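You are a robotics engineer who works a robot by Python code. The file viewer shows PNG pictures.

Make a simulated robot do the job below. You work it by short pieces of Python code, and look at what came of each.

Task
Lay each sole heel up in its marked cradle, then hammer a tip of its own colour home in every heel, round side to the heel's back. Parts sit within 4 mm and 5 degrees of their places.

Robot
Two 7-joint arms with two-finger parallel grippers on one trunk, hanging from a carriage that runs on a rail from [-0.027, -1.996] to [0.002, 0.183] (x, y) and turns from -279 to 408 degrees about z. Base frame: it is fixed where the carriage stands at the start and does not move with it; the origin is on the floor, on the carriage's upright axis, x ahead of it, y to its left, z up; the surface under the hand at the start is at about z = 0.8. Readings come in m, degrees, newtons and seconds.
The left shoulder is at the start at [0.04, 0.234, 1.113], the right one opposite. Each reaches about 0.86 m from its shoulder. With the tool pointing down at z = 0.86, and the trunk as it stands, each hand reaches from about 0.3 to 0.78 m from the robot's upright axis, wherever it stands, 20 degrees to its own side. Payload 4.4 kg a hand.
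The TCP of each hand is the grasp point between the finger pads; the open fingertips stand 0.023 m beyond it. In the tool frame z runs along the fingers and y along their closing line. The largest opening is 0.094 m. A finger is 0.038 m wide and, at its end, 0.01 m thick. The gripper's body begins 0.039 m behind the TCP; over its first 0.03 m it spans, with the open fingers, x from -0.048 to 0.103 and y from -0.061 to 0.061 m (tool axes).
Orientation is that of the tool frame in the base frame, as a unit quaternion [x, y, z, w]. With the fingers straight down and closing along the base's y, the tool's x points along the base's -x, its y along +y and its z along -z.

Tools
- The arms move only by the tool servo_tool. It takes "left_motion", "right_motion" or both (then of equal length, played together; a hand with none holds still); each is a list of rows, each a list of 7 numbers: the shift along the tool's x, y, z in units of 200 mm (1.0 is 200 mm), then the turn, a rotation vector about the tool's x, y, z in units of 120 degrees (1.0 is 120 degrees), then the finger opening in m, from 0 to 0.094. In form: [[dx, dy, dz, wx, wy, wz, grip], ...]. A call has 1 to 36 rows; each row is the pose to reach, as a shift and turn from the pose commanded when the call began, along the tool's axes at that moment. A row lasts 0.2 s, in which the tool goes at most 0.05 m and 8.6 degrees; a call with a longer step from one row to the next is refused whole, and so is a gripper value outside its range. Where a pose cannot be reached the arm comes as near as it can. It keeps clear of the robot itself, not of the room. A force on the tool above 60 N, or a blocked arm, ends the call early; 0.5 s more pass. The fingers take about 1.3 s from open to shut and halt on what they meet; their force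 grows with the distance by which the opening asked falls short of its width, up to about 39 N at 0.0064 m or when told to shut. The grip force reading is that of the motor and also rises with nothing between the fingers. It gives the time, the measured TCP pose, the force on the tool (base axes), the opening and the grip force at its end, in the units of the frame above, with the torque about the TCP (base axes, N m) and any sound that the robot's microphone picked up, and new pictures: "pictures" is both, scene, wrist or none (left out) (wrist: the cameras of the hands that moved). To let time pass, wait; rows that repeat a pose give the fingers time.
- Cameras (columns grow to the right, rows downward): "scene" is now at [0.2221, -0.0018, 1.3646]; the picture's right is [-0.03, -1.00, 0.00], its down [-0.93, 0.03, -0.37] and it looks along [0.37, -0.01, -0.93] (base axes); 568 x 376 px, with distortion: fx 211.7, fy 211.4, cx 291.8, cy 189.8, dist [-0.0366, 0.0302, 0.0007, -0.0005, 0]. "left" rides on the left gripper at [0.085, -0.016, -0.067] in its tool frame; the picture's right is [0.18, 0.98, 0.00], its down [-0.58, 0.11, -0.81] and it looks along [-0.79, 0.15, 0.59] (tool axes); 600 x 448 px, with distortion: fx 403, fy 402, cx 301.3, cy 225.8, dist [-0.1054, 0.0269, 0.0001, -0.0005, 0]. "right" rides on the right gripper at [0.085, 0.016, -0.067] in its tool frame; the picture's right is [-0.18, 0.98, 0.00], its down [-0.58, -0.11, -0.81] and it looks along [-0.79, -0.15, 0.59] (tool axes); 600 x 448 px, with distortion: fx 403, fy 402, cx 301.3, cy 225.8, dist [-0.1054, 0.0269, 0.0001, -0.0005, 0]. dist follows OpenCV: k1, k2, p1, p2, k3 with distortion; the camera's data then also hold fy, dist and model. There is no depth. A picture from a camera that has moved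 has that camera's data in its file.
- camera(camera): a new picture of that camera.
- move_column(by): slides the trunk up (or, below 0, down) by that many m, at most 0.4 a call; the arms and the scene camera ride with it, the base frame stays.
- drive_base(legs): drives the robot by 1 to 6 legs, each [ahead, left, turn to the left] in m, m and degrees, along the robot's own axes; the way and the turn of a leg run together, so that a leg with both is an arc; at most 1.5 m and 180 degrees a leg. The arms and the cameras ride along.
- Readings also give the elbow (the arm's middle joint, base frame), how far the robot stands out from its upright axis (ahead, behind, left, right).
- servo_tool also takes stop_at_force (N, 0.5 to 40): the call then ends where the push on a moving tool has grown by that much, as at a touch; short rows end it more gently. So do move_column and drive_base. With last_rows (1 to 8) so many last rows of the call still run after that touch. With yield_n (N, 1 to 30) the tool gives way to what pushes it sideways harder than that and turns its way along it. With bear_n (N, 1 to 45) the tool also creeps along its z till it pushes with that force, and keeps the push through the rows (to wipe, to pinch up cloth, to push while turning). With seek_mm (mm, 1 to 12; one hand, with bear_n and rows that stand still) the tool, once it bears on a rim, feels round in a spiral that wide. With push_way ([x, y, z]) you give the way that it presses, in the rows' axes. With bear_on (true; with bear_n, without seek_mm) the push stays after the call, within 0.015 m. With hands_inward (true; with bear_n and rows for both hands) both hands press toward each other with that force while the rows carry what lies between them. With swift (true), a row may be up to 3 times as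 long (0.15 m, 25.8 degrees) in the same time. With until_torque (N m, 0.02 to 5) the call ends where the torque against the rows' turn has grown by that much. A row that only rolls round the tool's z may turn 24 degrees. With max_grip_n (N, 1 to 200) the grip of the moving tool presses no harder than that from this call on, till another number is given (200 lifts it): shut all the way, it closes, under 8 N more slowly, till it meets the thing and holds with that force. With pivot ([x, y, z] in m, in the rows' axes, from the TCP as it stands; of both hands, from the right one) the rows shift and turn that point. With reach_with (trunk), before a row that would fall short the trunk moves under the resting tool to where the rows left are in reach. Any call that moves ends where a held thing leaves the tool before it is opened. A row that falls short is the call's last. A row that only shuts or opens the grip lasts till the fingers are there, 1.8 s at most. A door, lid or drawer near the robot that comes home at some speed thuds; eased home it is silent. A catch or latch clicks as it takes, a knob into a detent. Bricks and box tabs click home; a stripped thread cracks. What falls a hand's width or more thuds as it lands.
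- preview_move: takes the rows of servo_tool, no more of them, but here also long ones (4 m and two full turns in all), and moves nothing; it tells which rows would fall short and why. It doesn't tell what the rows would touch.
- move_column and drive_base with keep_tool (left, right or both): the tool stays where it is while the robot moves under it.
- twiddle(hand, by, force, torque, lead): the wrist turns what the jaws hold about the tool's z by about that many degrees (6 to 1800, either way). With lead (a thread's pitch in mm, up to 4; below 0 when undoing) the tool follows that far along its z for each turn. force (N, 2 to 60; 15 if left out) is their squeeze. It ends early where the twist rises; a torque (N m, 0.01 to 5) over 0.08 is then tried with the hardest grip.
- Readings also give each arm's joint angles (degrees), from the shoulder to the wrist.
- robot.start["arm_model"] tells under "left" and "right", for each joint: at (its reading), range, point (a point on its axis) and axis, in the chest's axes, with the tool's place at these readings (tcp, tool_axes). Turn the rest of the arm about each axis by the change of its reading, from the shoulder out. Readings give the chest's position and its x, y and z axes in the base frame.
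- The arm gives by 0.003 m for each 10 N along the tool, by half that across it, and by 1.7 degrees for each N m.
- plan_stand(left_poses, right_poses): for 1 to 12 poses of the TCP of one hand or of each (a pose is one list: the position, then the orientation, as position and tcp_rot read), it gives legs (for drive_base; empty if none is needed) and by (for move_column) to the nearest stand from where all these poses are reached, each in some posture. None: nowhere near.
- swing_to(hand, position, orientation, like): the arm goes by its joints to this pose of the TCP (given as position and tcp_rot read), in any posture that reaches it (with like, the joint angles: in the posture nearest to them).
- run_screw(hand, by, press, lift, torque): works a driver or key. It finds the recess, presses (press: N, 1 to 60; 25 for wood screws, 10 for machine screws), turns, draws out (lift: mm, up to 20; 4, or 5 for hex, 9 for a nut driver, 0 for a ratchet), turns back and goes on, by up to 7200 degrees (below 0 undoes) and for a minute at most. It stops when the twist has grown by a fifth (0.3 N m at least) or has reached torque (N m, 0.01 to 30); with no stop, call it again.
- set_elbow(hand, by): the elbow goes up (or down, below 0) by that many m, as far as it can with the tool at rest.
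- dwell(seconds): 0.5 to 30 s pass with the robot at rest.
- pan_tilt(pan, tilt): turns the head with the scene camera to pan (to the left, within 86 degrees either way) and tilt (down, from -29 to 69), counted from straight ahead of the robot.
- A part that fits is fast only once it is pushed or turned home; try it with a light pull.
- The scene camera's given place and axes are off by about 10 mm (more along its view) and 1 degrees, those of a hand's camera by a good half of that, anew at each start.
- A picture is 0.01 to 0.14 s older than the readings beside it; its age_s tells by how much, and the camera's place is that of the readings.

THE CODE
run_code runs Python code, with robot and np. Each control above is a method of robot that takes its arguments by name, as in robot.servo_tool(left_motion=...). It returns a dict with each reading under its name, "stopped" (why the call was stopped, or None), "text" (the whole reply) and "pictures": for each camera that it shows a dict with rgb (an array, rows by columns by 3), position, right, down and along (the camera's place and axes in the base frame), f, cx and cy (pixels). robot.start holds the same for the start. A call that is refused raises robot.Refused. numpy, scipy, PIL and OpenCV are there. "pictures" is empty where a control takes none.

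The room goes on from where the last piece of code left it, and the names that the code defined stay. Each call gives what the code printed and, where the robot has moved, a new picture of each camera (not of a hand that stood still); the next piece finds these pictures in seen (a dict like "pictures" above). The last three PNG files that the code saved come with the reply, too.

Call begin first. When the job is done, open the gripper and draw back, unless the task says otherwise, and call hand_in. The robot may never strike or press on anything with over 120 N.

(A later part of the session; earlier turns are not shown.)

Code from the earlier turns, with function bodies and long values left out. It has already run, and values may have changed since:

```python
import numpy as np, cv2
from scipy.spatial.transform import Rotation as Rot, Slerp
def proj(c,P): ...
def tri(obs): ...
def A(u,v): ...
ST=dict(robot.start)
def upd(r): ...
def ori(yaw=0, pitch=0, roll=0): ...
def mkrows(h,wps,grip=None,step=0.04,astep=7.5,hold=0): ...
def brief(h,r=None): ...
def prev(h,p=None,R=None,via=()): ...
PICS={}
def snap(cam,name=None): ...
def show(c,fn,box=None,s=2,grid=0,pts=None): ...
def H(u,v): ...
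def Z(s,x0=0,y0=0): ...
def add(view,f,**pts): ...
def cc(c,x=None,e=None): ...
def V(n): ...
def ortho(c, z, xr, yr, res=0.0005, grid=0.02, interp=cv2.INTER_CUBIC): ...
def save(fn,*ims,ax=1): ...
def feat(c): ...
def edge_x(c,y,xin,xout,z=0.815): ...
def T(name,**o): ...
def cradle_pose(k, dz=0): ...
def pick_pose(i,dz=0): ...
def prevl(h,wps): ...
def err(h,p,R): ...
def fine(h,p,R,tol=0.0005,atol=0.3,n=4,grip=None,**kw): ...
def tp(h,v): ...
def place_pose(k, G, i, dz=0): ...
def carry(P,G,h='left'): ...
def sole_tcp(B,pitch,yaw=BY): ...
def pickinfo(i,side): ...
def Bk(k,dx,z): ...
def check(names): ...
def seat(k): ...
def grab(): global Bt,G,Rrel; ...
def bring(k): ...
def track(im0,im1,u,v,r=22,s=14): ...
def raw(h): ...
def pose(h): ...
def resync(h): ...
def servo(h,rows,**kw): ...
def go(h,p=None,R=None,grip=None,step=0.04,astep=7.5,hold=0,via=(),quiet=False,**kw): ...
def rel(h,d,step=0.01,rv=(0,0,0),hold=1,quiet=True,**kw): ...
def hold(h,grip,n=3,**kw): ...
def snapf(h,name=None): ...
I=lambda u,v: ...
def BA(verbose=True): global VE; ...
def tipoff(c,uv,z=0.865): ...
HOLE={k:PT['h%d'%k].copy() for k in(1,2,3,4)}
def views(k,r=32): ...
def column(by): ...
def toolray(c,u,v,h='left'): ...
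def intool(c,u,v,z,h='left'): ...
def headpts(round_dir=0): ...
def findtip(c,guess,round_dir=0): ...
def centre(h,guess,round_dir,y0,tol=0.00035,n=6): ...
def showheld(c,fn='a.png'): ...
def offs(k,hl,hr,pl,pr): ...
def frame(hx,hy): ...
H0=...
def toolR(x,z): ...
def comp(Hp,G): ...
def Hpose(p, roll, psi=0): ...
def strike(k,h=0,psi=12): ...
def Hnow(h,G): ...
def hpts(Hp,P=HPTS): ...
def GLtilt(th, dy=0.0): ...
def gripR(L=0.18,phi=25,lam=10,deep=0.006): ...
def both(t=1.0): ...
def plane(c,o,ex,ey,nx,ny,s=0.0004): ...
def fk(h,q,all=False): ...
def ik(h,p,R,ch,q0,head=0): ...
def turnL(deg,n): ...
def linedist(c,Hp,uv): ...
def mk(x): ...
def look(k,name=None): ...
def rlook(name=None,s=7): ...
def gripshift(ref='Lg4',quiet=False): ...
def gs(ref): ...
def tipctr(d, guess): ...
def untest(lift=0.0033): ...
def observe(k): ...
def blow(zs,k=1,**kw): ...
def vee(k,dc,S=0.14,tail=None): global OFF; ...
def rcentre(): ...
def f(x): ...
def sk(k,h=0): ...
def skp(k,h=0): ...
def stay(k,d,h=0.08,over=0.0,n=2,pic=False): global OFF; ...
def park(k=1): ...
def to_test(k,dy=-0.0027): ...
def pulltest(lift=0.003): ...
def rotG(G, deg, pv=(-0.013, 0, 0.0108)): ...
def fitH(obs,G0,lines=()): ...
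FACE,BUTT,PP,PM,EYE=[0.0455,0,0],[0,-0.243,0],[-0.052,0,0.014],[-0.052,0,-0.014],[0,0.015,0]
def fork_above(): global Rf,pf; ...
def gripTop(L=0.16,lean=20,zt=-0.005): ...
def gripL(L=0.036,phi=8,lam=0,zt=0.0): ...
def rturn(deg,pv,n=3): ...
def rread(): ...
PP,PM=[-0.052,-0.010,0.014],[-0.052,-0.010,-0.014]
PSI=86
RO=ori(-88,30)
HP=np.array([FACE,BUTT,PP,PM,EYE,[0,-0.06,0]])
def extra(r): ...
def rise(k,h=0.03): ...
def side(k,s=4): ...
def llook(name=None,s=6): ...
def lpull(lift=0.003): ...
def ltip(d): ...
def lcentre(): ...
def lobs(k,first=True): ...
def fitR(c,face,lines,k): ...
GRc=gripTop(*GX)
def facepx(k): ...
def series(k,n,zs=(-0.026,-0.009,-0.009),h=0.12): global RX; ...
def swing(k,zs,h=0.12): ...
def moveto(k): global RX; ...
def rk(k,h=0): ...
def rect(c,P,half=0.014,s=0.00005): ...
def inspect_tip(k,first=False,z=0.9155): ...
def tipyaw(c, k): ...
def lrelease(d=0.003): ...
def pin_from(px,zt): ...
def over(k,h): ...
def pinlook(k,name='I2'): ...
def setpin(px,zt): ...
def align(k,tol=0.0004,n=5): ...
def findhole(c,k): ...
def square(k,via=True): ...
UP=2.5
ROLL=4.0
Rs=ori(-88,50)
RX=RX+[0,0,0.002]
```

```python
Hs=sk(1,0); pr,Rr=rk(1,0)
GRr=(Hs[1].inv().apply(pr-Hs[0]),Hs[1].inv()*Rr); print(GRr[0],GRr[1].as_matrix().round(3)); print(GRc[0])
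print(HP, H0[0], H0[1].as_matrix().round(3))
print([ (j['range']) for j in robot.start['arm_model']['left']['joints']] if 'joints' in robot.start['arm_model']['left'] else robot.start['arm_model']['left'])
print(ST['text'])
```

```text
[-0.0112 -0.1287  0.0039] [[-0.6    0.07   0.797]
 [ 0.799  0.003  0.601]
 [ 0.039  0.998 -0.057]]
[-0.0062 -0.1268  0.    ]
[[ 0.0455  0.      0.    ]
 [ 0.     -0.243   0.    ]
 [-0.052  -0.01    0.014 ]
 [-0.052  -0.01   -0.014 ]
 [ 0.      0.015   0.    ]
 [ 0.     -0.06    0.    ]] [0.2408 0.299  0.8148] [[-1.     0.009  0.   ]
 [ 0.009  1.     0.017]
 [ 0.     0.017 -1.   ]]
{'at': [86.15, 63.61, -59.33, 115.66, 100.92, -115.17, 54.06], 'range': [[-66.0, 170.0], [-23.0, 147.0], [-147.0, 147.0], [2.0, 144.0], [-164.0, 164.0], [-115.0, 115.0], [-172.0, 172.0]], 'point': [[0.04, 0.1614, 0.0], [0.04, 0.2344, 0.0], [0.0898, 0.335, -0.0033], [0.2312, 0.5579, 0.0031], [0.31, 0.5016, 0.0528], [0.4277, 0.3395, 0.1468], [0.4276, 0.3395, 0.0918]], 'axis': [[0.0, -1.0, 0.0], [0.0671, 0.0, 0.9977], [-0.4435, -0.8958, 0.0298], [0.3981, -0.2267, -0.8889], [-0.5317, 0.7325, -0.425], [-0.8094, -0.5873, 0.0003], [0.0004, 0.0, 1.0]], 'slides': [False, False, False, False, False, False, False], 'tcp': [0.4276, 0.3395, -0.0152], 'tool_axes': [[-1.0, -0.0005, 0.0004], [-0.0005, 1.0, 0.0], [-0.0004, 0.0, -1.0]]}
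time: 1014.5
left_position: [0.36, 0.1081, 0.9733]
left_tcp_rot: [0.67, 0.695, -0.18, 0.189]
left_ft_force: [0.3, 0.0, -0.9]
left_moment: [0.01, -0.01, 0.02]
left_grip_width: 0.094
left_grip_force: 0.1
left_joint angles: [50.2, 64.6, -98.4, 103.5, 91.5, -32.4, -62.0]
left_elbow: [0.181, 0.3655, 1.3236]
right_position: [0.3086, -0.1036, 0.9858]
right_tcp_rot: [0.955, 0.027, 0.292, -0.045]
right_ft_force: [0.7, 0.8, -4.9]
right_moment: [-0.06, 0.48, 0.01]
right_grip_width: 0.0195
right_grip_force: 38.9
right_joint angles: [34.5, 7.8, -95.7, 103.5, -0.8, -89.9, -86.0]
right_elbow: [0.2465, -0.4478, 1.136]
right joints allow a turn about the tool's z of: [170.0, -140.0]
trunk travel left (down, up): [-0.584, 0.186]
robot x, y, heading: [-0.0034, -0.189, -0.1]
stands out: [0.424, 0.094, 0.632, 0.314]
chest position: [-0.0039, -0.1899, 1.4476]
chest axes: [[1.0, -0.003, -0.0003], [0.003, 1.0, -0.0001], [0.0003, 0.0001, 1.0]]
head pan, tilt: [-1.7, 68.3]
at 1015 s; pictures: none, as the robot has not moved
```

```python
def Hho(p,psi,up=2.5):
    R=Hpose([0,0,0],90,psi)[1]; R=Rot.from_rotvec(np.cross(R.apply([0,-1,0]),[0,0,1])*np.radians(up))*R
    return np.array(p,float),R
qL=np.array(ST['left_joint angles']); qR=np.array(ST['right_joint angles'])
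GLf=gripL(0.038,0,0,0.0105)
for by in (-0.05,0.03):
  for cz in (1.35,1.25):
    ch=np.array([-0.003,by,cz])
    for psi in (40,60,80):
        H=Hho([0.40,0.19,0.90],psi)
        a,ea=ik('left',*comp(H,GLf),ch,qL); b,eb=ik('right',*comp(H,GRr),ch,qR)
        print(by,cz,psi,'L',a.round(),round(ea,1),'R',b.round(),round(eb,1))
    a,ea=ik('left',*comp(H0,GLf),ch,qL); print('   home',a.round(),round(ea,1))
print(comp(H0,GLf)[0])
```

```text
-0.05 1.35 40 L [-10.  45. -39. 100.  25.  26. -84.] 0.0 R [  48.    8. -101.  104.   18.  -63. -120.] 0.0
-0.05 1.35 60 L [  5.  53. -55.  93.   8.  39. -62.] 0.0 R [  34.    1.  -93.  101.    3.  -80. -110.] 0.0
-0.05 1.35 80 L [ 14.  53. -59.  84. -12.  57. -43.] 0.0 R [  21.  -10.  -85.   90.  -12.  -91. -103.] 0.0
   home [ 15.  62. -72. 117.  34. -64. -27.] 0.0
-0.05 1.25 40 L [-17.  49. -27. 118.  28.  12. -84.] 0.0 R [  60.    7. -100.  116.   28.  -72. -114.] 0.0
-0.05 1.25 60 L [  6.  64. -53. 112.  17.  29. -64.] 0.0 R [  57.   -3. -101.  112.   22.  -89.  -93.] 0.0
-0.05 1.25 80 L [ 12.  63. -53. 103. -12.  49. -35.] 0.0 R [  55.  -15. -102.  102.   22. -102.  -75.] 0.0
   home [ 28.  71. -79. 133.  41. -71. -22.] 0.0
0.03 1.35 40 L [-11.  32. -35. 101.  11.  17. -80.] 0.0 R [  48.   21. -102.  114.   16.  -61. -120.] 0.0
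0.03 1.35 60 L [  4.  45. -54.  97.   3.  29. -62.] 0.0 R [  35.   13.  -94.  112.    3.  -80. -109.] 0.0
0.03 1.35 80 L [ 11.  46. -55.  89. -21.  48. -38.] 0.0 R [  10.   -0.  -75.  104.  -20.  -89. -115.] 0.0
   home [ 23.  52. -82. 118.  31. -72. -17.] 0.0
0.03 1.25 40 L [-14.  35. -29. 120.  -2.   2. -64.] 0.0 R [  60.   20. -100.  126.   26.  -71. -116.] 0.0
0.03 1.25 60 L [  5.  54. -51. 115.   9.  17. -61.] 0.0 R [  60.    8. -106.  125.   21.  -88.  -88.] 0.0
0.03 1.25 80 L [ 11.  54. -51. 108. -24.  38. -26.] 0.0 R [  68.   -8. -113.  116.   30.  -98.  -59.] 0.0
   home [ 39.  58. -92. 134.  38. -79.  -8.] 0.0
[0.2405 0.2608 0.8246]
at 1015 s; pictures: none, as the robot has not moved
```

```python
go('left',[0.36,0.16,1.09],RO,0.094,hold=1,quiet=True)
go('right',*rk(1,0.15),step=0.02,hold=1,quiet=True)
r=upd(robot.drive_base(legs=[[0,0.17,0]])); print(r['stopped'],r['robot x, y, heading'])
r=upd(robot.move_column(by=-0.09)); print(r['stopped'],r['chest position'])
resync('left'); resync('right'); brief('left'); brief('right')
```

```text
None [0.0027, -0.0238, -0.2]
None [-0.0011, -0.0229, 1.3592]
left t 1021.0 p [0.363  0.3287 1.0009] z [ 0.0205 -0.5019 -0.8647] x [-0.0325  0.864  -0.5024] F [0.3, -0.4, 0.5] M [-0.02, 0.04, 0.03] w 0.094 gf 0.0 q [56.7, 78.9, -91.3, 113.9, 100.0, -45.0, -66.3]  
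right t 1021.0 p [0.3091 0.0628 1.0107] z [ 0.5611  0.0989 -0.8218] x [0.8249 0.0154 0.565 ] F [-0.3, -0.2, -4.6] M [-0.06, 0.51, 0.02] w 0.0195 gf 38.6 q [39.5, 5.9, -89.6, 118.6, 5.5, -106.9, -89.3]
at 1021 s; pictures: scene, right, left
```

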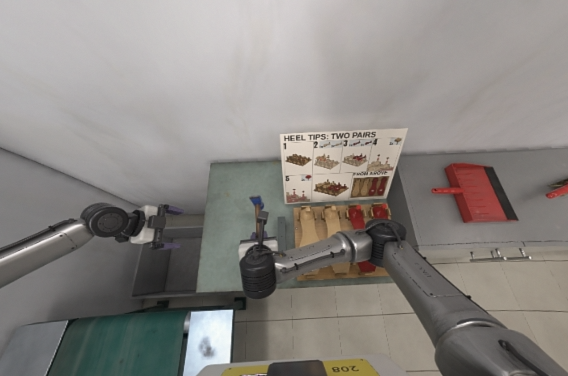

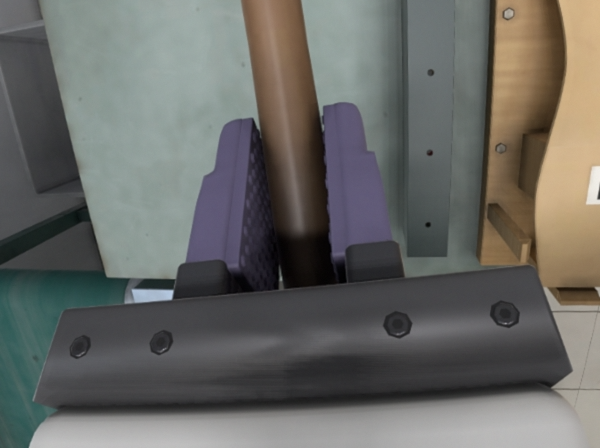

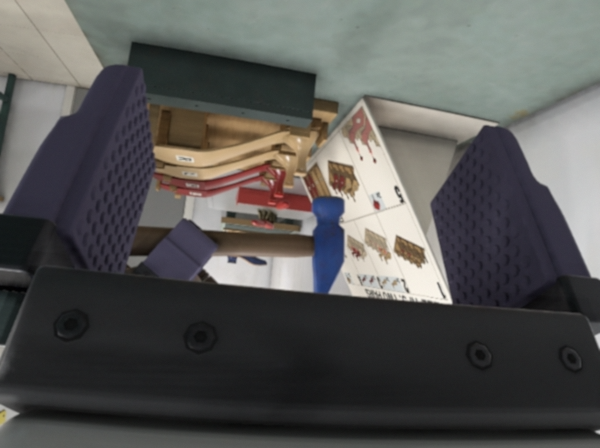

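```python
HH=Hho([0.40,0.19,0.905],60)
pl,Rl=comp(HH,GLf); hz=Rl.apply([0,0,1]); print(pl,hz,Rl.apply([1,0,0]))
pre=pl-0.10*hz
prev('left',pre,Rl,via=[(pre+[0,0.02,0.08],Rl)])
pr,Rr=comp(HH,GRr); print(pr)
prev('right',pr,Rr,via=[(pr+[0,0,0.07],Rr)])
```

```text
[0.3619 0.1801 0.9067] [ 0.5   -0.866 -0.   ] [ 0.8652  0.4995 -0.0436]
left hand would fall short: row 12, 13 (row 12: joint 7 at its end (1 is at the shoulder); short by 0.036 m and 0.0 degrees; another posture of the arm reaches the last pose; with reach_with the robot looks for a place from which the rows are in reach)
[0.291  0.1226 0.9218]
every row is in reach
at 1021 s; pictures: scene
```

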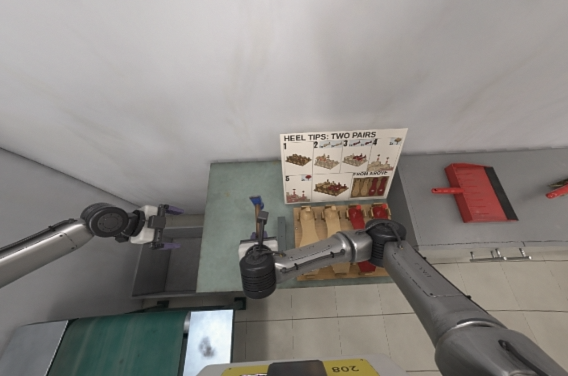

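```python
RD=comp(H0,GLf)[1]; print(RD.as_matrix().round(2))
go('left',[0.30,0.29,0.97],RD,0.045,hold=1)
prev('left',pre,Rl,via=[(pre+[0,0.02,0.06],Rl)])
```

```text
[[ 0.01  1.    0.  ]
 [ 1.   -0.01  0.02]
 [ 0.02  0.   -1.  ]]
left t 1022.7 p [0.2994 0.2893 0.9688] z [ 0.0029  0.0144 -0.9999] x [0.0072 0.9999 0.0144] F [-0.8, -0.2, 0.2] M [0.02, -0.02, 0.02] w 0.073 gf 0.0 q [54.5, 70.5, -96.8, 130.5, 52.3, -69.4, -22.1]  
every row is in reach
at 1023 s; pictures: scene, left
```

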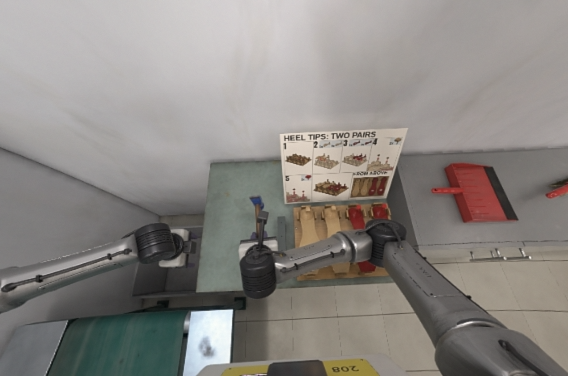

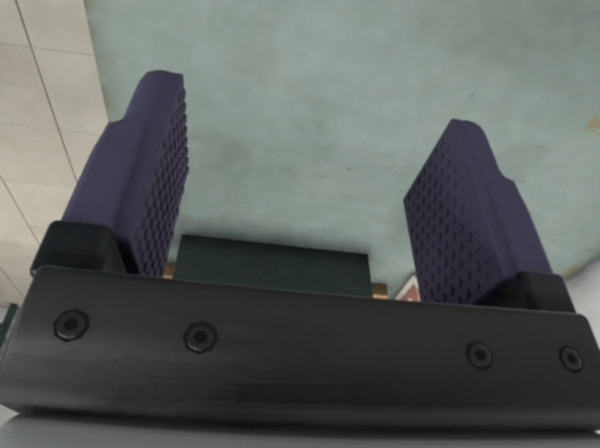

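```python
go('left',pre+[-0.005,0.015,0.05],Rl,0.045,hold=1)
go('left',pre+[-0.005,0.015,0.0],Rl,0.045,step=0.02,hold=1); print(ST['left_elbow'])
go('right',pr,Rr,via=[(pr+[0,0,0.06],Rr)],step=0.02,astep=4,hold=2)
c=snapf('left','HO1'); s=snap('scene','HOs1')
Hr=Hnow('right',GRr)
save('a.png',show(c,None,None,2,0,proj(c,hpts(Hr,HP))))
```

```text
left t 1027.9 p [0.3071 0.2818 0.9558] z [ 0.4992 -0.8665 -0.0018] x [ 0.8657  0.4988 -0.0432] F [-0.2, -0.2, 0.8] M [0.02, 0.01, -0.01] w 0.0461 gf 0.1 q [13.3, 71.7, -75.5, 102.1, -150.6, -49.7, 101.8]  
left t 1029.4 p [0.3072 0.2814 0.9073] z [ 0.499  -0.8666  0.0003] x [ 0.8657  0.4985 -0.0441] F [-0.1, 0.1, 0.8] M [-0.01, -0.03, 0.04] w 0.0456 gf 0.0 q [13.1, 65.5, -77.1, 92.7, -152.5, -53.8, 102.4]  
[0.0887, 0.5383, 1.1782]
right t 1032.1 p [0.2903 0.123  0.9226] z [ 0.4625  0.3302 -0.8228] x [0.7335 0.3789 0.5643] F [-0.2, 0.2, -4.6] M [-0.27, 0.45, 0.03] w 0.0195 gf 38.5 q [40.7, 3.4, -100.2, 104.5, 6.7, -80.2, -101.8]
at 1032 s; pictures: scene, right, left, a.png
```

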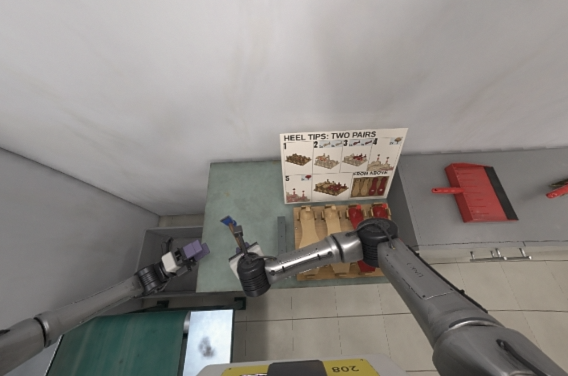

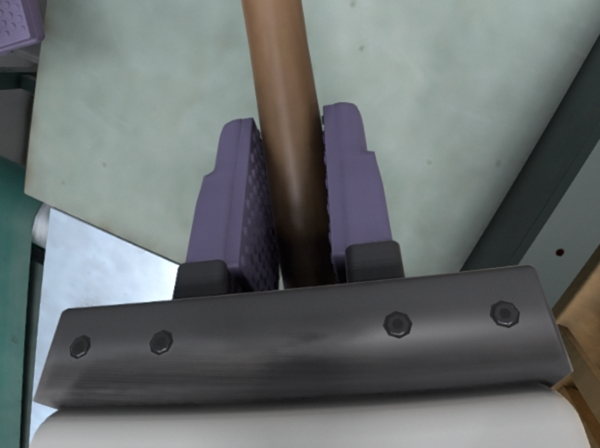

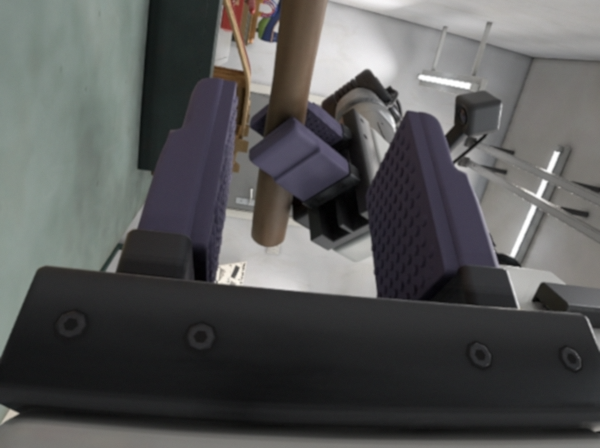

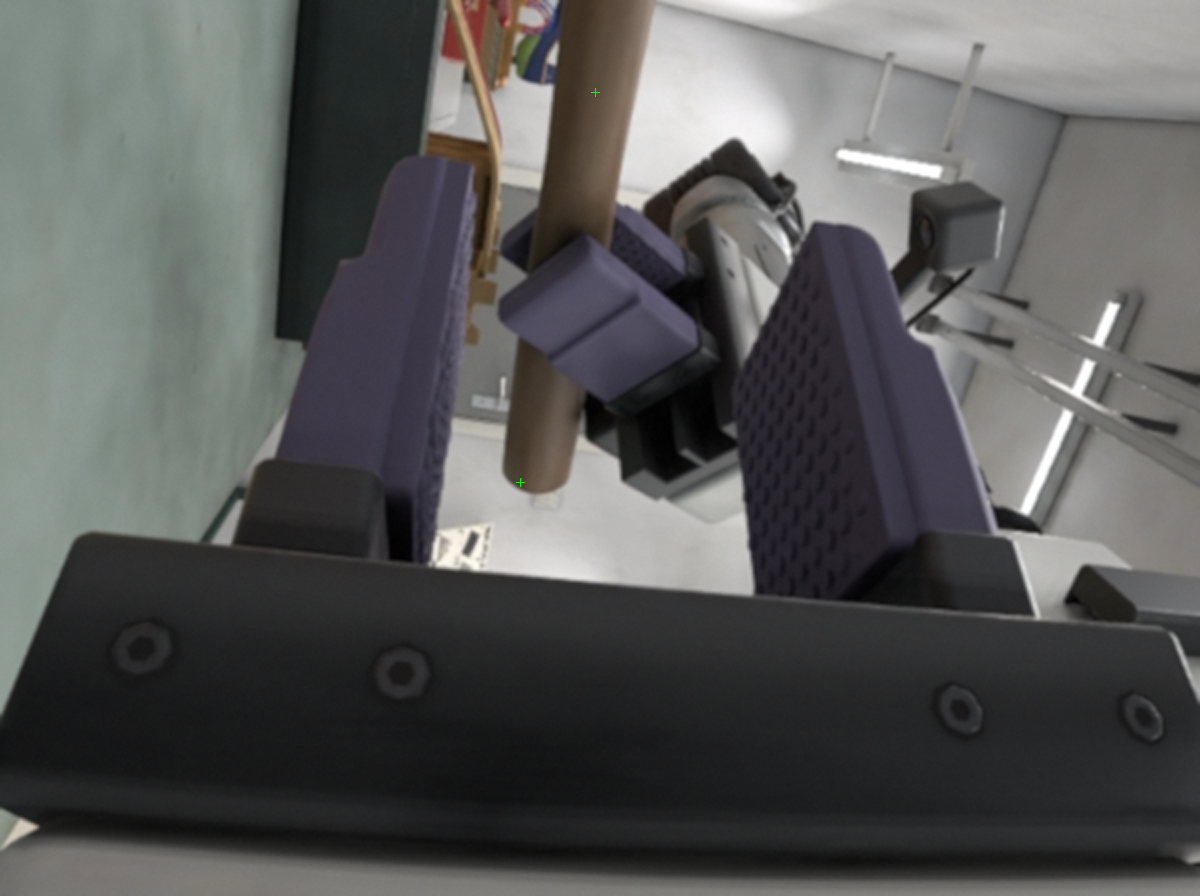

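```python
go('left',pl-0.05*hz,Rl,0.05,step=0.015,hold=2)
c=snapf('left','HO2'); s=snap('scene','HOs2')
u,v=np.round(proj(s,Hr[0])[0])
save('a.png',show(c,None,(180,0,420,290),4,20,proj(c,hpts(Hr,HP))))
save('b.png',show(s,None,(u-45,v-25,u+45,v+75),10,20,proj(s,hpts(Hr,HP))))
prev('left',[0.2405,0.26,0.9],RD,via=[(pl+[0,0.02,0.04],Rl),([0.33,0.24,0.95],RD)])
```

```text
left t 1033.7 p [0.3368 0.2233 0.9066] z [ 0.4998 -0.8662  0.0005] x [ 0.8653  0.4993 -0.0441] F [-1.6, 0.1, 0.3] M [0.02, 0.01, 0.0] w 0.0504 gf 0.0 q [17.3, 59.8, -78.4, 94.2, -150.4, -46.1, 100.3]  
every row is in reach
at 1034 s; pictures: scene, left, a.png, b.png
```

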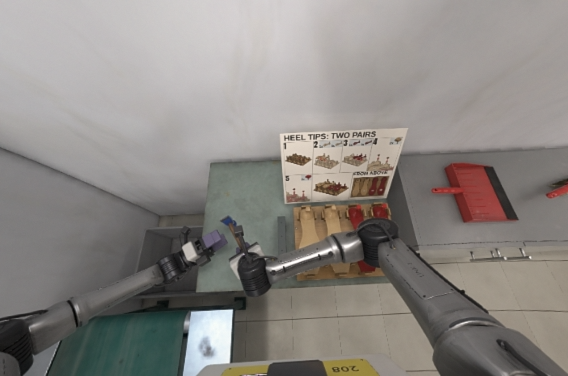

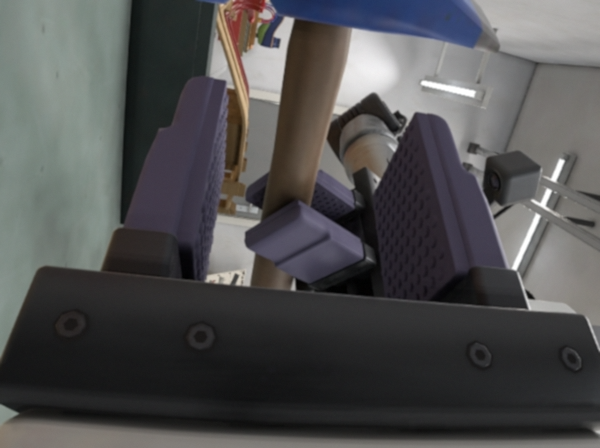

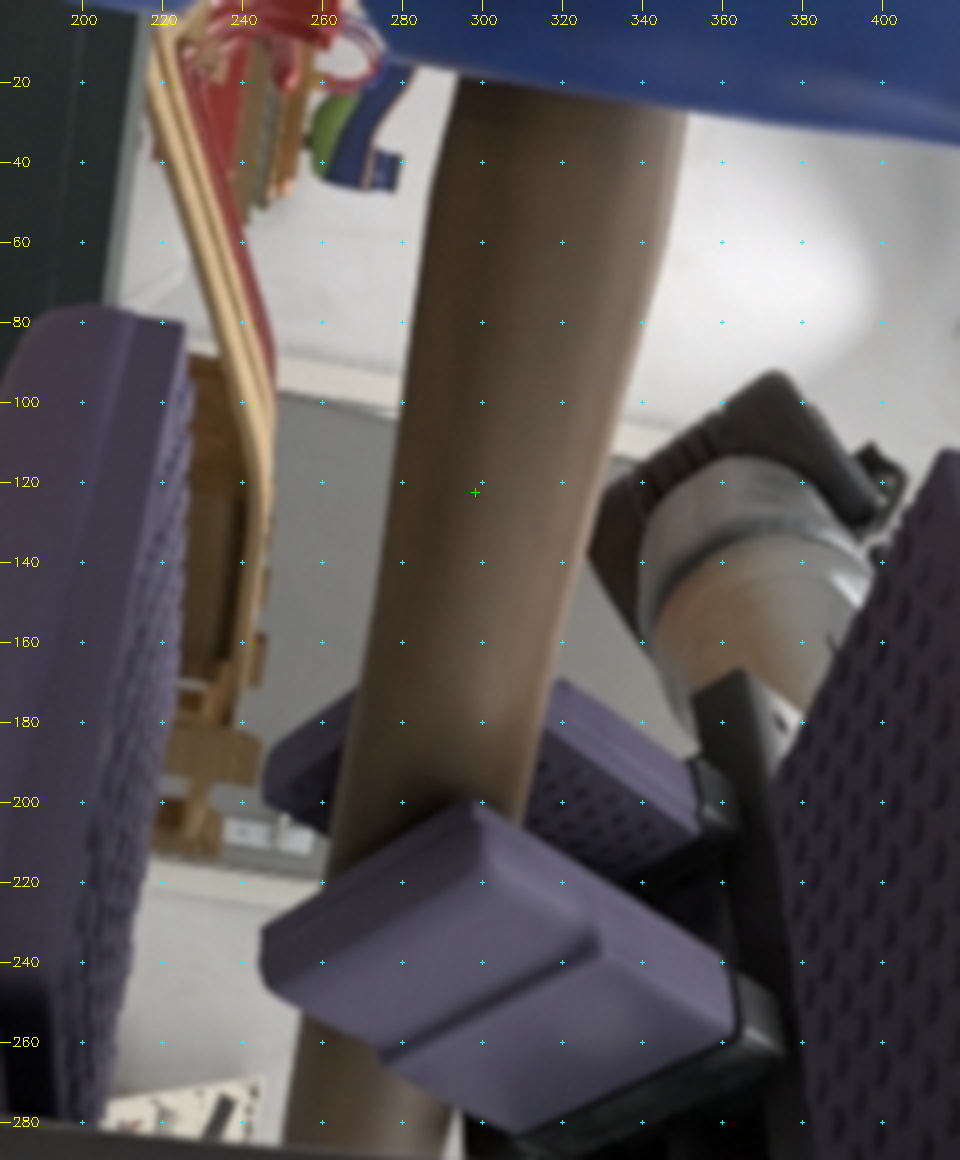

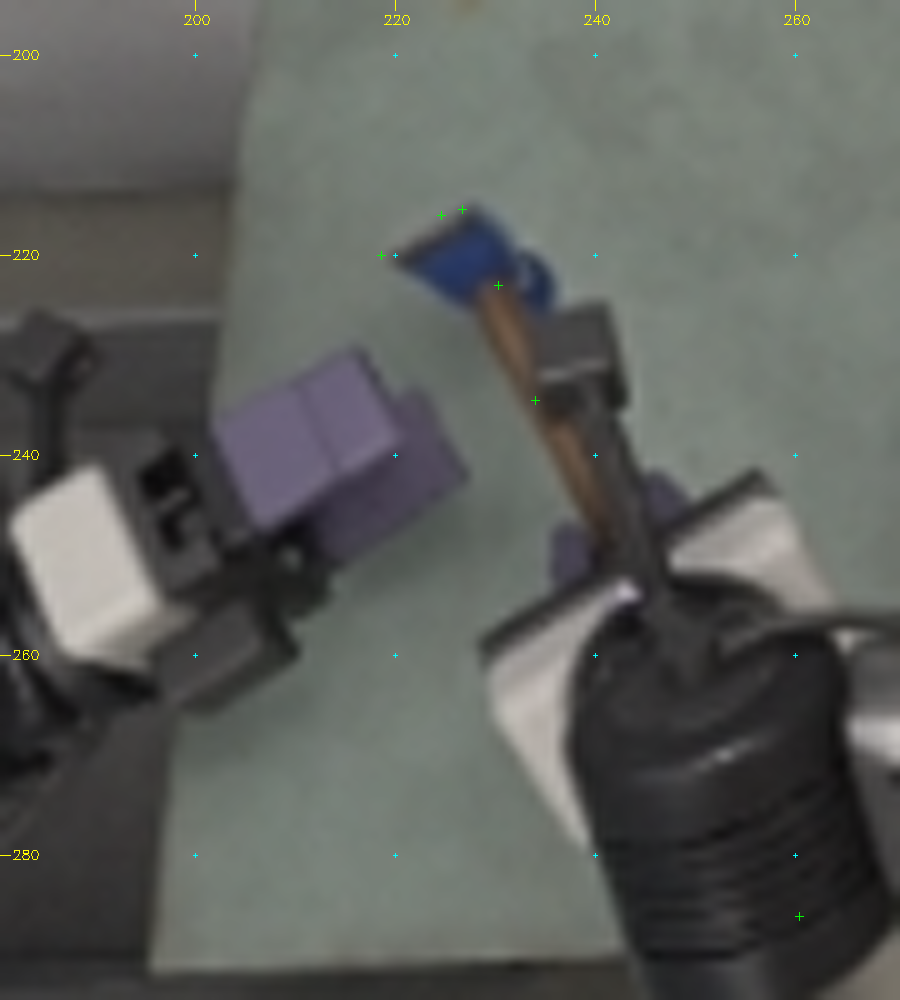

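```python
go('left',pl-0.022*hz,Rl,0.05,step=0.008,hold=2,stop_at_force=3)
c=snapf('left','HO3'); c2=cc(PICS['HO2'])
Pm=np.r_[HP,[[0,-0.02,0],[0,-0.038,0],[0,-0.10,0]]]
save('a.png',np.concatenate([show(c2,None,(100,0,600,150),2.6,20,proj(c2,hpts(Hr,Pm))),show(c,None,(100,0,600,300),2.6,20,proj(c,hpts(Hr,Pm)))],0))
print(proj(c2,hpts(Hr,Pm)).round(1)); print(proj(c,hpts(Hr,Pm)).round(1))
```

```text
left t 1035.6 p [0.3511 0.199  0.9064] z [ 0.4998 -0.8661  0.0004] x [ 0.8653  0.4993 -0.044 ] F [-0.7, 1.1, 0.6] M [0.0, 0.01, 0.03] w 0.0504 gf 0.0 q [20.1, 57.1, -80.1, 94.1, -148.5, -43.2, 99.1]  
[[178.6 -61.9]
 [255.7 309. ]
 [467.1  14.4]
 [489.7  56.4]
 [348.4 -88.6]
 [298.5 122.7]
 [320.2  30.1]
 [309.4  76.2]
 [283.6 187.1]]
[[155.  -20.2]
 [253.3 344.7]
 [490.3  57.9]
 [519.6 114.4]
 [357.9 -50.7]
 [298.  174.1]
 [323.1  79.8]
 [310.4 127.6]
 [281.8 235.7]]
at 1036 s; pictures: scene, left, a.png
```

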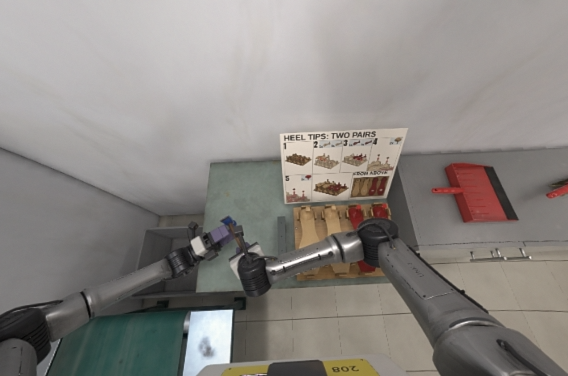

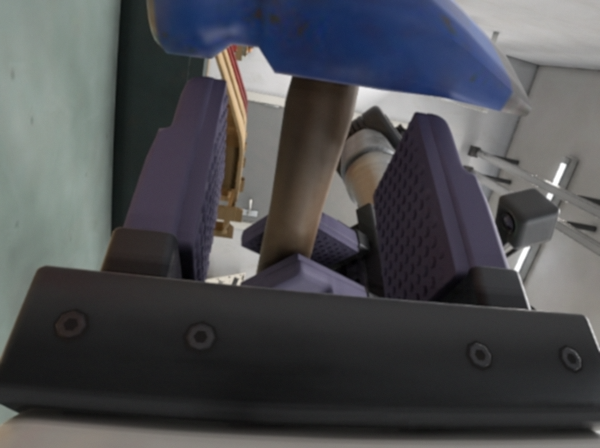

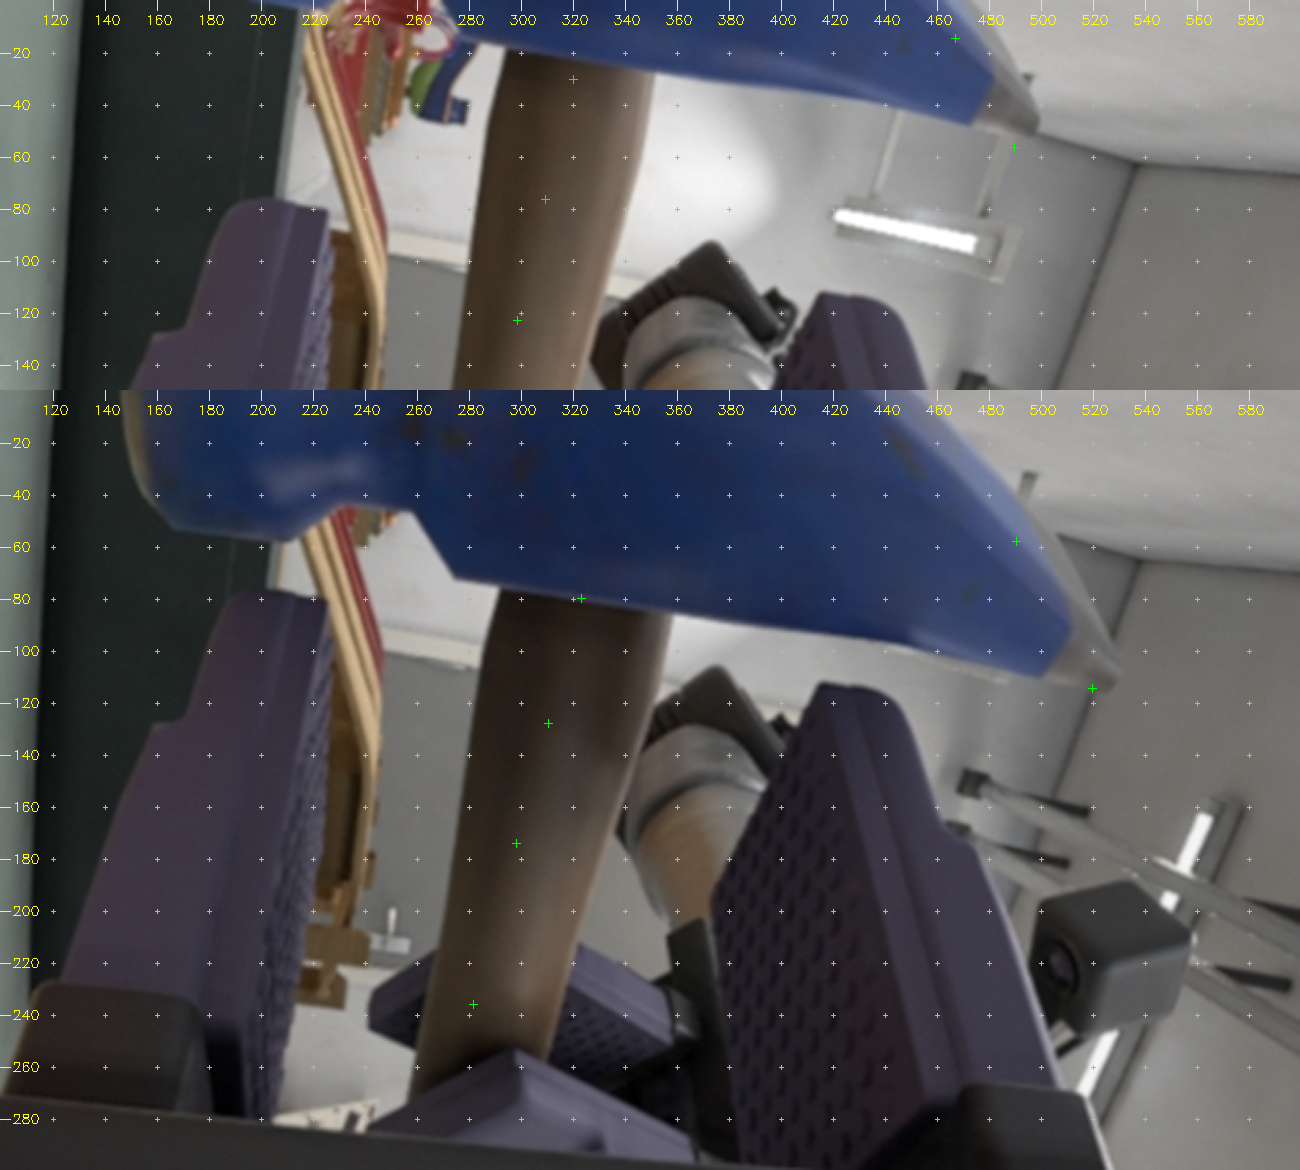

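```python
go('left',pl-0.002*hz+[0,0,0.0013],Rl,0.05,step=0.005,hold=2,stop_at_force=3)
c=snapf('left','HO4')
save('a.png',show(c,None,(100,0,600,300),2.6,20,proj(c,hpts(Hr,Pm))))
print(proj(c,hpts(Hr,Pm)).round(1)); both()
```

```text
left t 1037.0 p [0.361  0.1819 0.9079] z [ 0.4998 -0.8661  0.0003] x [ 0.8653  0.4993 -0.044 ] F [-0.3, 0.5, 0.1] M [0.04, 0.01, 0.01] w 0.0504 gf 0.0 q [21.1, 55.3, -79.8, 94.5, -147.9, -40.8, 98.8]  
[[124.3  17.9]
 [249.1 371.6]
 [505.6  94.7]
 [540.4 165.7]
 [359.1 -16.4]
 [292.8 216.8]
 [319.3 123.4]
 [305.6 171.5]
 [276.4 274.7]]
L [0.3617 0.1824 0.9077] F[0.2, 0.7, 0.0] M[0.0, 0.0, -0.01] Mt[ 0.   -0.01 -0.  ] w0.0504 | R [0.2892 0.123  0.9239] F[0.0, -0.2, -4.8] M[-0.27, 0.47, 0.0] Mt[-0.02 -0.54  0.03] w0.0195 |
at 1038 s; pictures: scene, left, a.png
```

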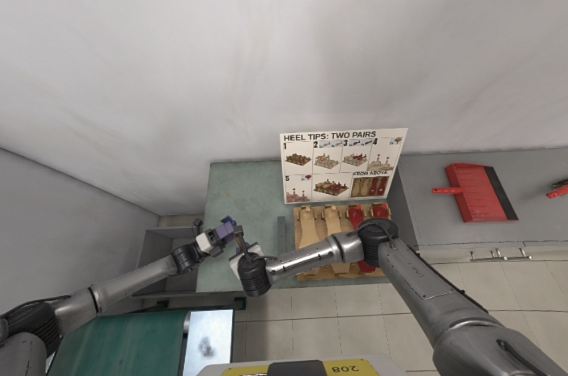

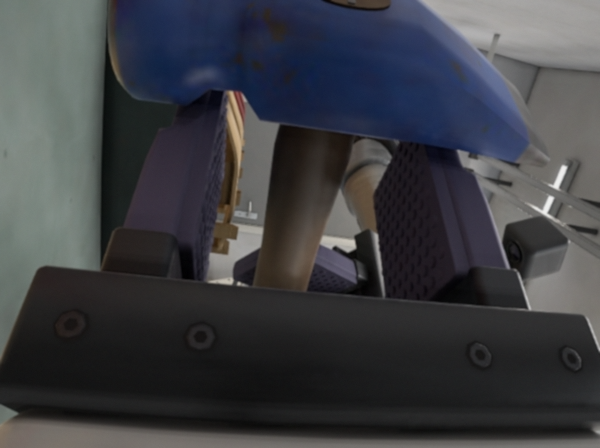

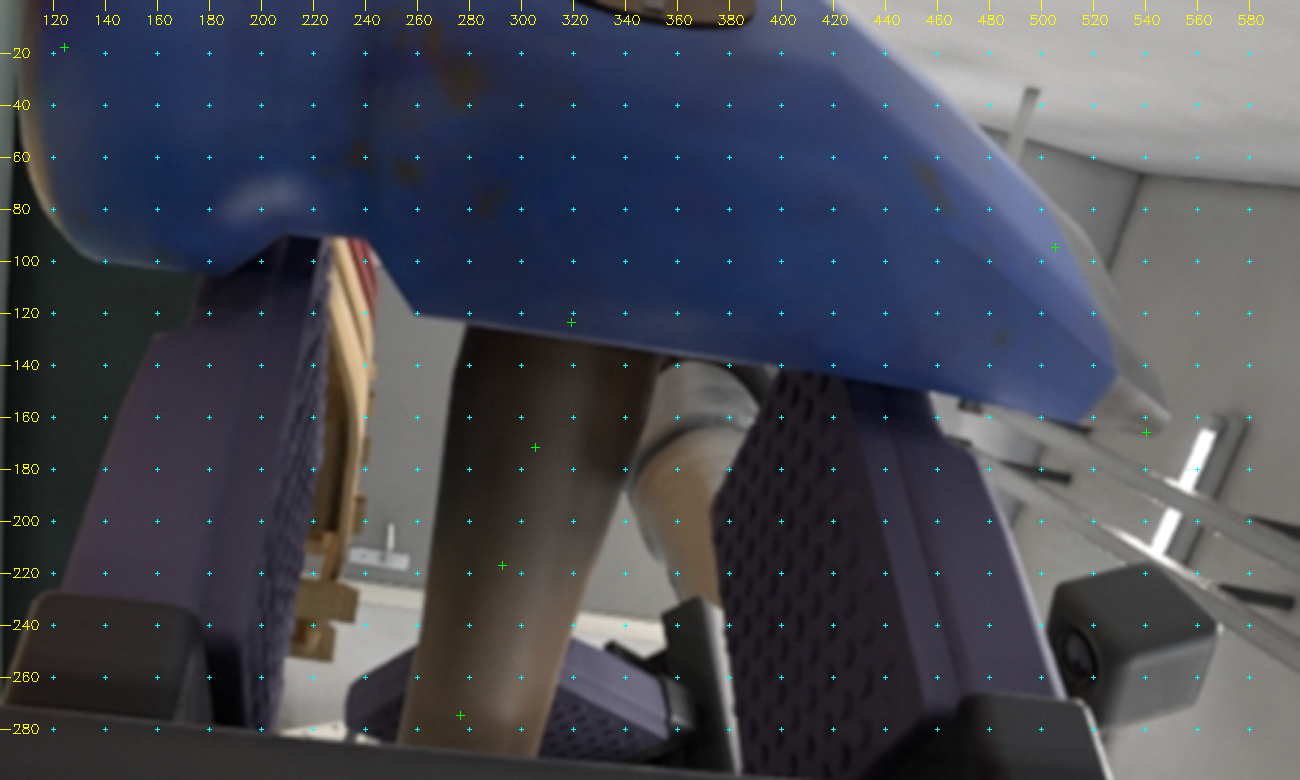

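```python
pL,RL=pose('left'); G0=(Hr[1].inv().apply(pL-Hr[0]),Hr[1].inv()*RL)
obs=[('HO2',PM,(497,49),1),('HO3',PM,(528,107),1),('HO4',PM,(546,160),1),('HO1',BUTT,(268,240),1),('HO4',EYE,(357,-11),0.3),('HO4',FACE,(116,15),0.1)]
lines=[('HO1',(299.5,46),1),('HO2',(302,123),1),('HO2',(288,187),1),('HO3',(302.5,174),1),('HO3',(287,236),1),('HO4',(296,217),1),('HO4',(281,275),1)]
Gfit=fitH(obs,G0,lines)
print([k for k in PICS if k.startswith(('Lg','G','Sh'))])
for k in ['Lg0','Lg1','Lg2','Lg3','Lg4','Lg5','Lg6','G2','Sh1']:
    c=PICS[k]; print(k,c.get('hand'),c.get('w'),None if 'tcp' not in c else (c['tcp'][0].round(3),c['tcp'][1].apply([0,0,1]).round(2)))
```

```text
res [-2.   0.7 -1.7  0.7  2.6 -0.9 -1.1 -0.4 -0.1 -1.6 -0.5  1.8 -0.   0.5 -0.4  0.7 -0.1 -1.  -1.1]
lam -1.0 phi -3.4
in tool [[38.7, -1.3, 8.3], [37.5, -46.7, 5.7], [18.8, -0.8, 8.7], [-21.2, 0.3, 9.4]]
['G2', 'Sh1', 'Lg0', 'Lg1', 'Gs1', 'Lg2', 'Lg3', 'Gs2', 'Gs3', 'Gs4', 'Lg4', 'Gs5', 'Lg5', 'Gs6', 'Lg6']
Lg0 left 0.0221 (array([ 0.427, -0.067,  1.072]), array([ 0.77,  0.35, -0.54]))
Lg1 left 0.022 (array([ 0.428, -0.067,  1.071]), array([ 0.77,  0.35, -0.54]))
Lg2 left 0.022 (array([ 0.49 , -0.049,  1.072]), array([ 0.95, -0.25, -0.16]))
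Lg3 left 0.0219 (array([ 0.5  , -0.049,  1.071]), array([ 0.73, -0.66, -0.17]))
Lg4 left 0.0219 (array([ 0.396, -0.1  ,  1.06 ]), array([ 0.3 , -0.93, -0.23]))
Lg5 left 0.0219 (array([ 0.397, -0.107,  0.967]), array([ 0.3 , -0.93, -0.23]))
Lg6 left 0.0215 (array([ 0.506, -0.055,  1.071]), array([ 0.52, -0.84, -0.18]))
G2 left 0.0498 (array([0.541, 0.146, 0.856]), array([ 0.,  0., -1.]))
Sh1 None None None
at 1038 s; pictures: none, as the robot has not moved
```

```python
Hreal=Hnow('left',Gfit); GLf=gripL(0.0375,0,0,0.0108)
pt,Rt=comp(Hreal,GLf); print(pt-pL, np.degrees((RL.inv()*Rt).as_rotvec()))
go('left',pt,Rt,0.05,step=0.002,astep=2,hold=2,quiet=True); both(0.5)
hold('left',0.030,4,max_grip_n=200); both(0.5); snapf('left','HO5')
hold('left',0.0,5); both(); c=snapf('left','HO6')
save('a.png',np.concatenate([show(PICS['HO5'],None,(100,0,600,300),2,20),show(c,None,(100,0,600,300),2,20,proj(c,hpts(Hreal,Pm)))],0))
```

```text
[0.0001 0.0021 0.0003] [ 3.3448  0.9663 -1.6033]
L [0.3625 0.185  0.9078] F[0.7, 0.5, 0.7] M[0.03, -0.03, 0.02] Mt[0.01 0.02 0.04] w0.0504 | R [0.2897 0.1232 0.9233] F[-0.1, -0.6, -5.1] M[-0.25, 0.45, 0.02] Mt[-0.   -0.51  0.02] w0.0195 | 
left t 1041.0 p [0.3614 0.1842 0.9081] z [ 0.5103 -0.858  -0.0589] x [ 0.8552  0.5135 -0.0711] F [0.2, -0.7, 0.2] M [0.01, -0.01, 0.01] w 0.0305 gf 0.1 q [21.2, 56.7, -79.6, 96.8, -146.1, -36.1, 98.7]  
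L [0.3623 0.1848 0.9077] F[0.2, -0.2, -0.4] M[0.02, 0.0, 0.03] Mt[0.01 0.03 0.01] w0.0305 | R [0.2897 0.1231 0.9233] F[-0.3, -0.3, -4.2] M[-0.24, 0.44, 0.0] Mt[-0.01 -0.5   0.03] w0.0195 | 
left t 1043.1 p [0.3615 0.1843 0.9081] z [ 0.5105 -0.8579 -0.059 ] x [ 0.855   0.5137 -0.0713] F [0.0, -0.4, 0.6] M [-0.04, 0.06, -0.02] w 0.0216 gf 39.0 q [21.1, 56.7, -79.6, 96.9, -146.1, -36.1, 98.8]  
L [0.362  0.1847 0.9077] F[1.1, -0.1, 0.7] M[-0.02, 0.05, 0.04] Mt[ 0.01  0.04 -0.06] w0.0216 | R [0.2897 0.1231 0.9232] F[-0.3, -0.5, -5.2] M[-0.3, 0.45, -0.04] Mt[-0.07 -0.54  0.04] w0.0195 |
at 1044 s; pictures: scene, left, a.png
```

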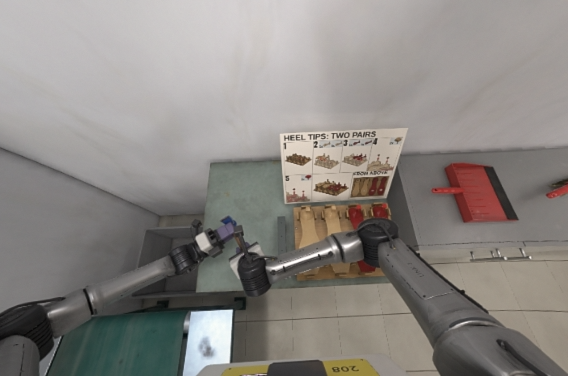

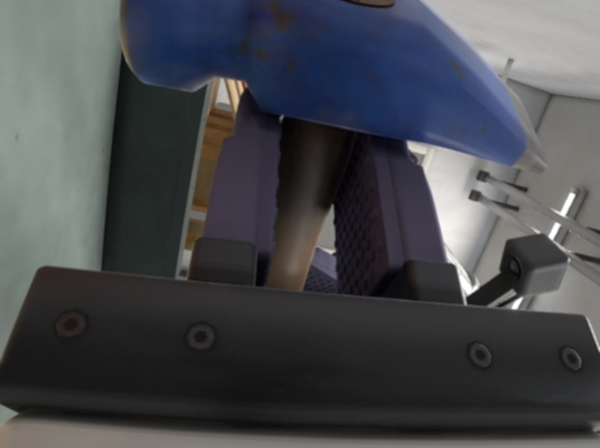

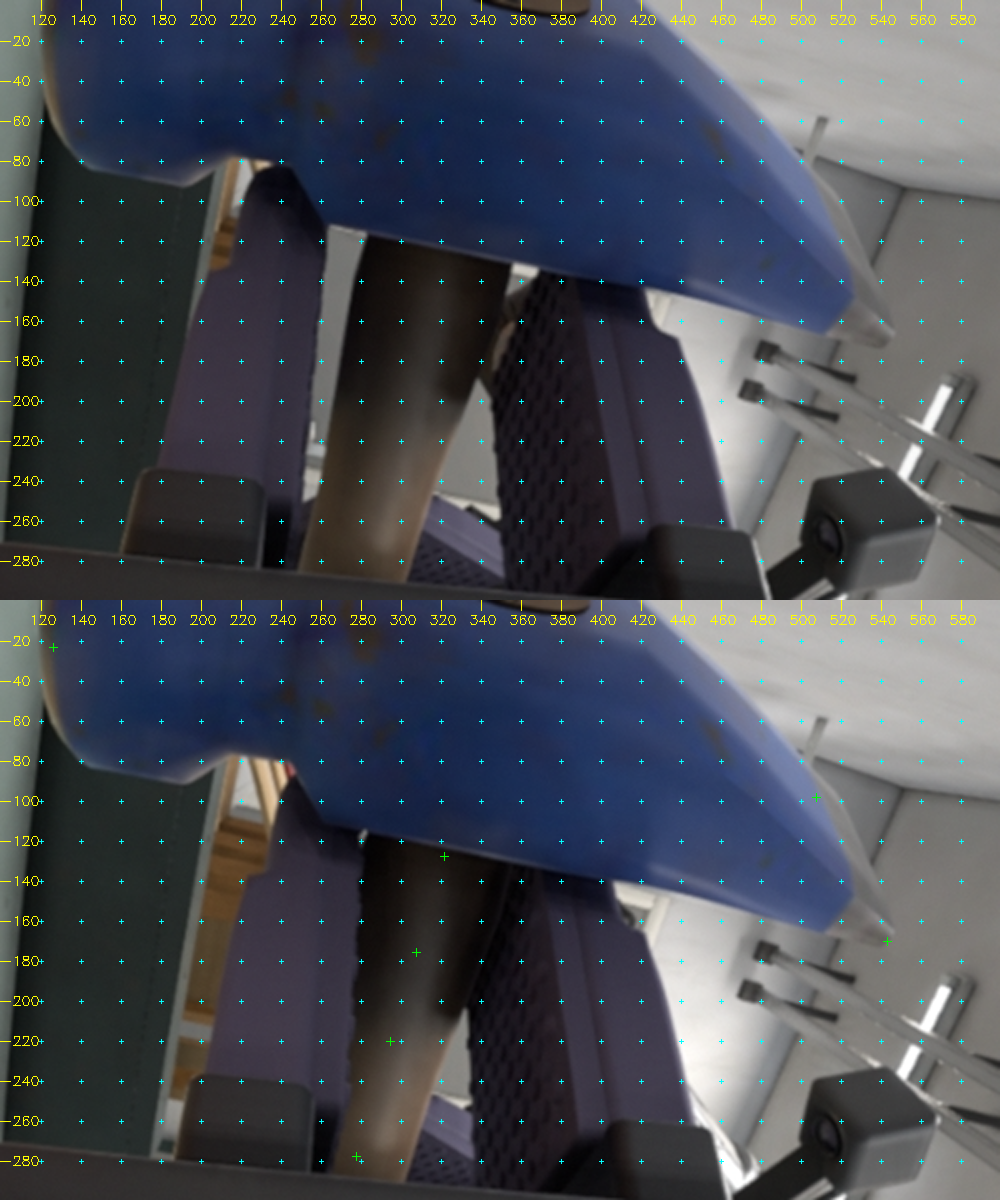

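```python
hold('right',0.028,5); both(); c=snapf('left','HO7')
save('a.png',np.concatenate([show(PICS['HO6'],None,(100,0,600,300),2,20),show(c,None,(100,0,600,300),2,20)],0))
```

```text
right t 1045.9 p [0.2904 0.123  0.923 ] z [ 0.462   0.3314 -0.8227] x [0.7343 0.3772 0.5643] F [-0.6, 0.6, 0.7] M [0.02, 0.03, -0.01] w 0.0277 gf 0.1 q [40.7, 3.6, -100.1, 104.7, 6.8, -79.8, -101.6]  
L [0.3615 0.1835 0.9067] F[-0.8, -0.2, 0.4] M[0.02, 0.12, 0.01] Mt[ 0.08  0.01 -0.09] w0.0216 | R [0.2905 0.1228 0.9238] F[0.1, 0.3, -0.3] M[-0.02, 0.0, -0.03] Mt[-0.03 -0.01  0.02] w0.0277 |
at 1047 s; pictures: scene, right, a.png
```

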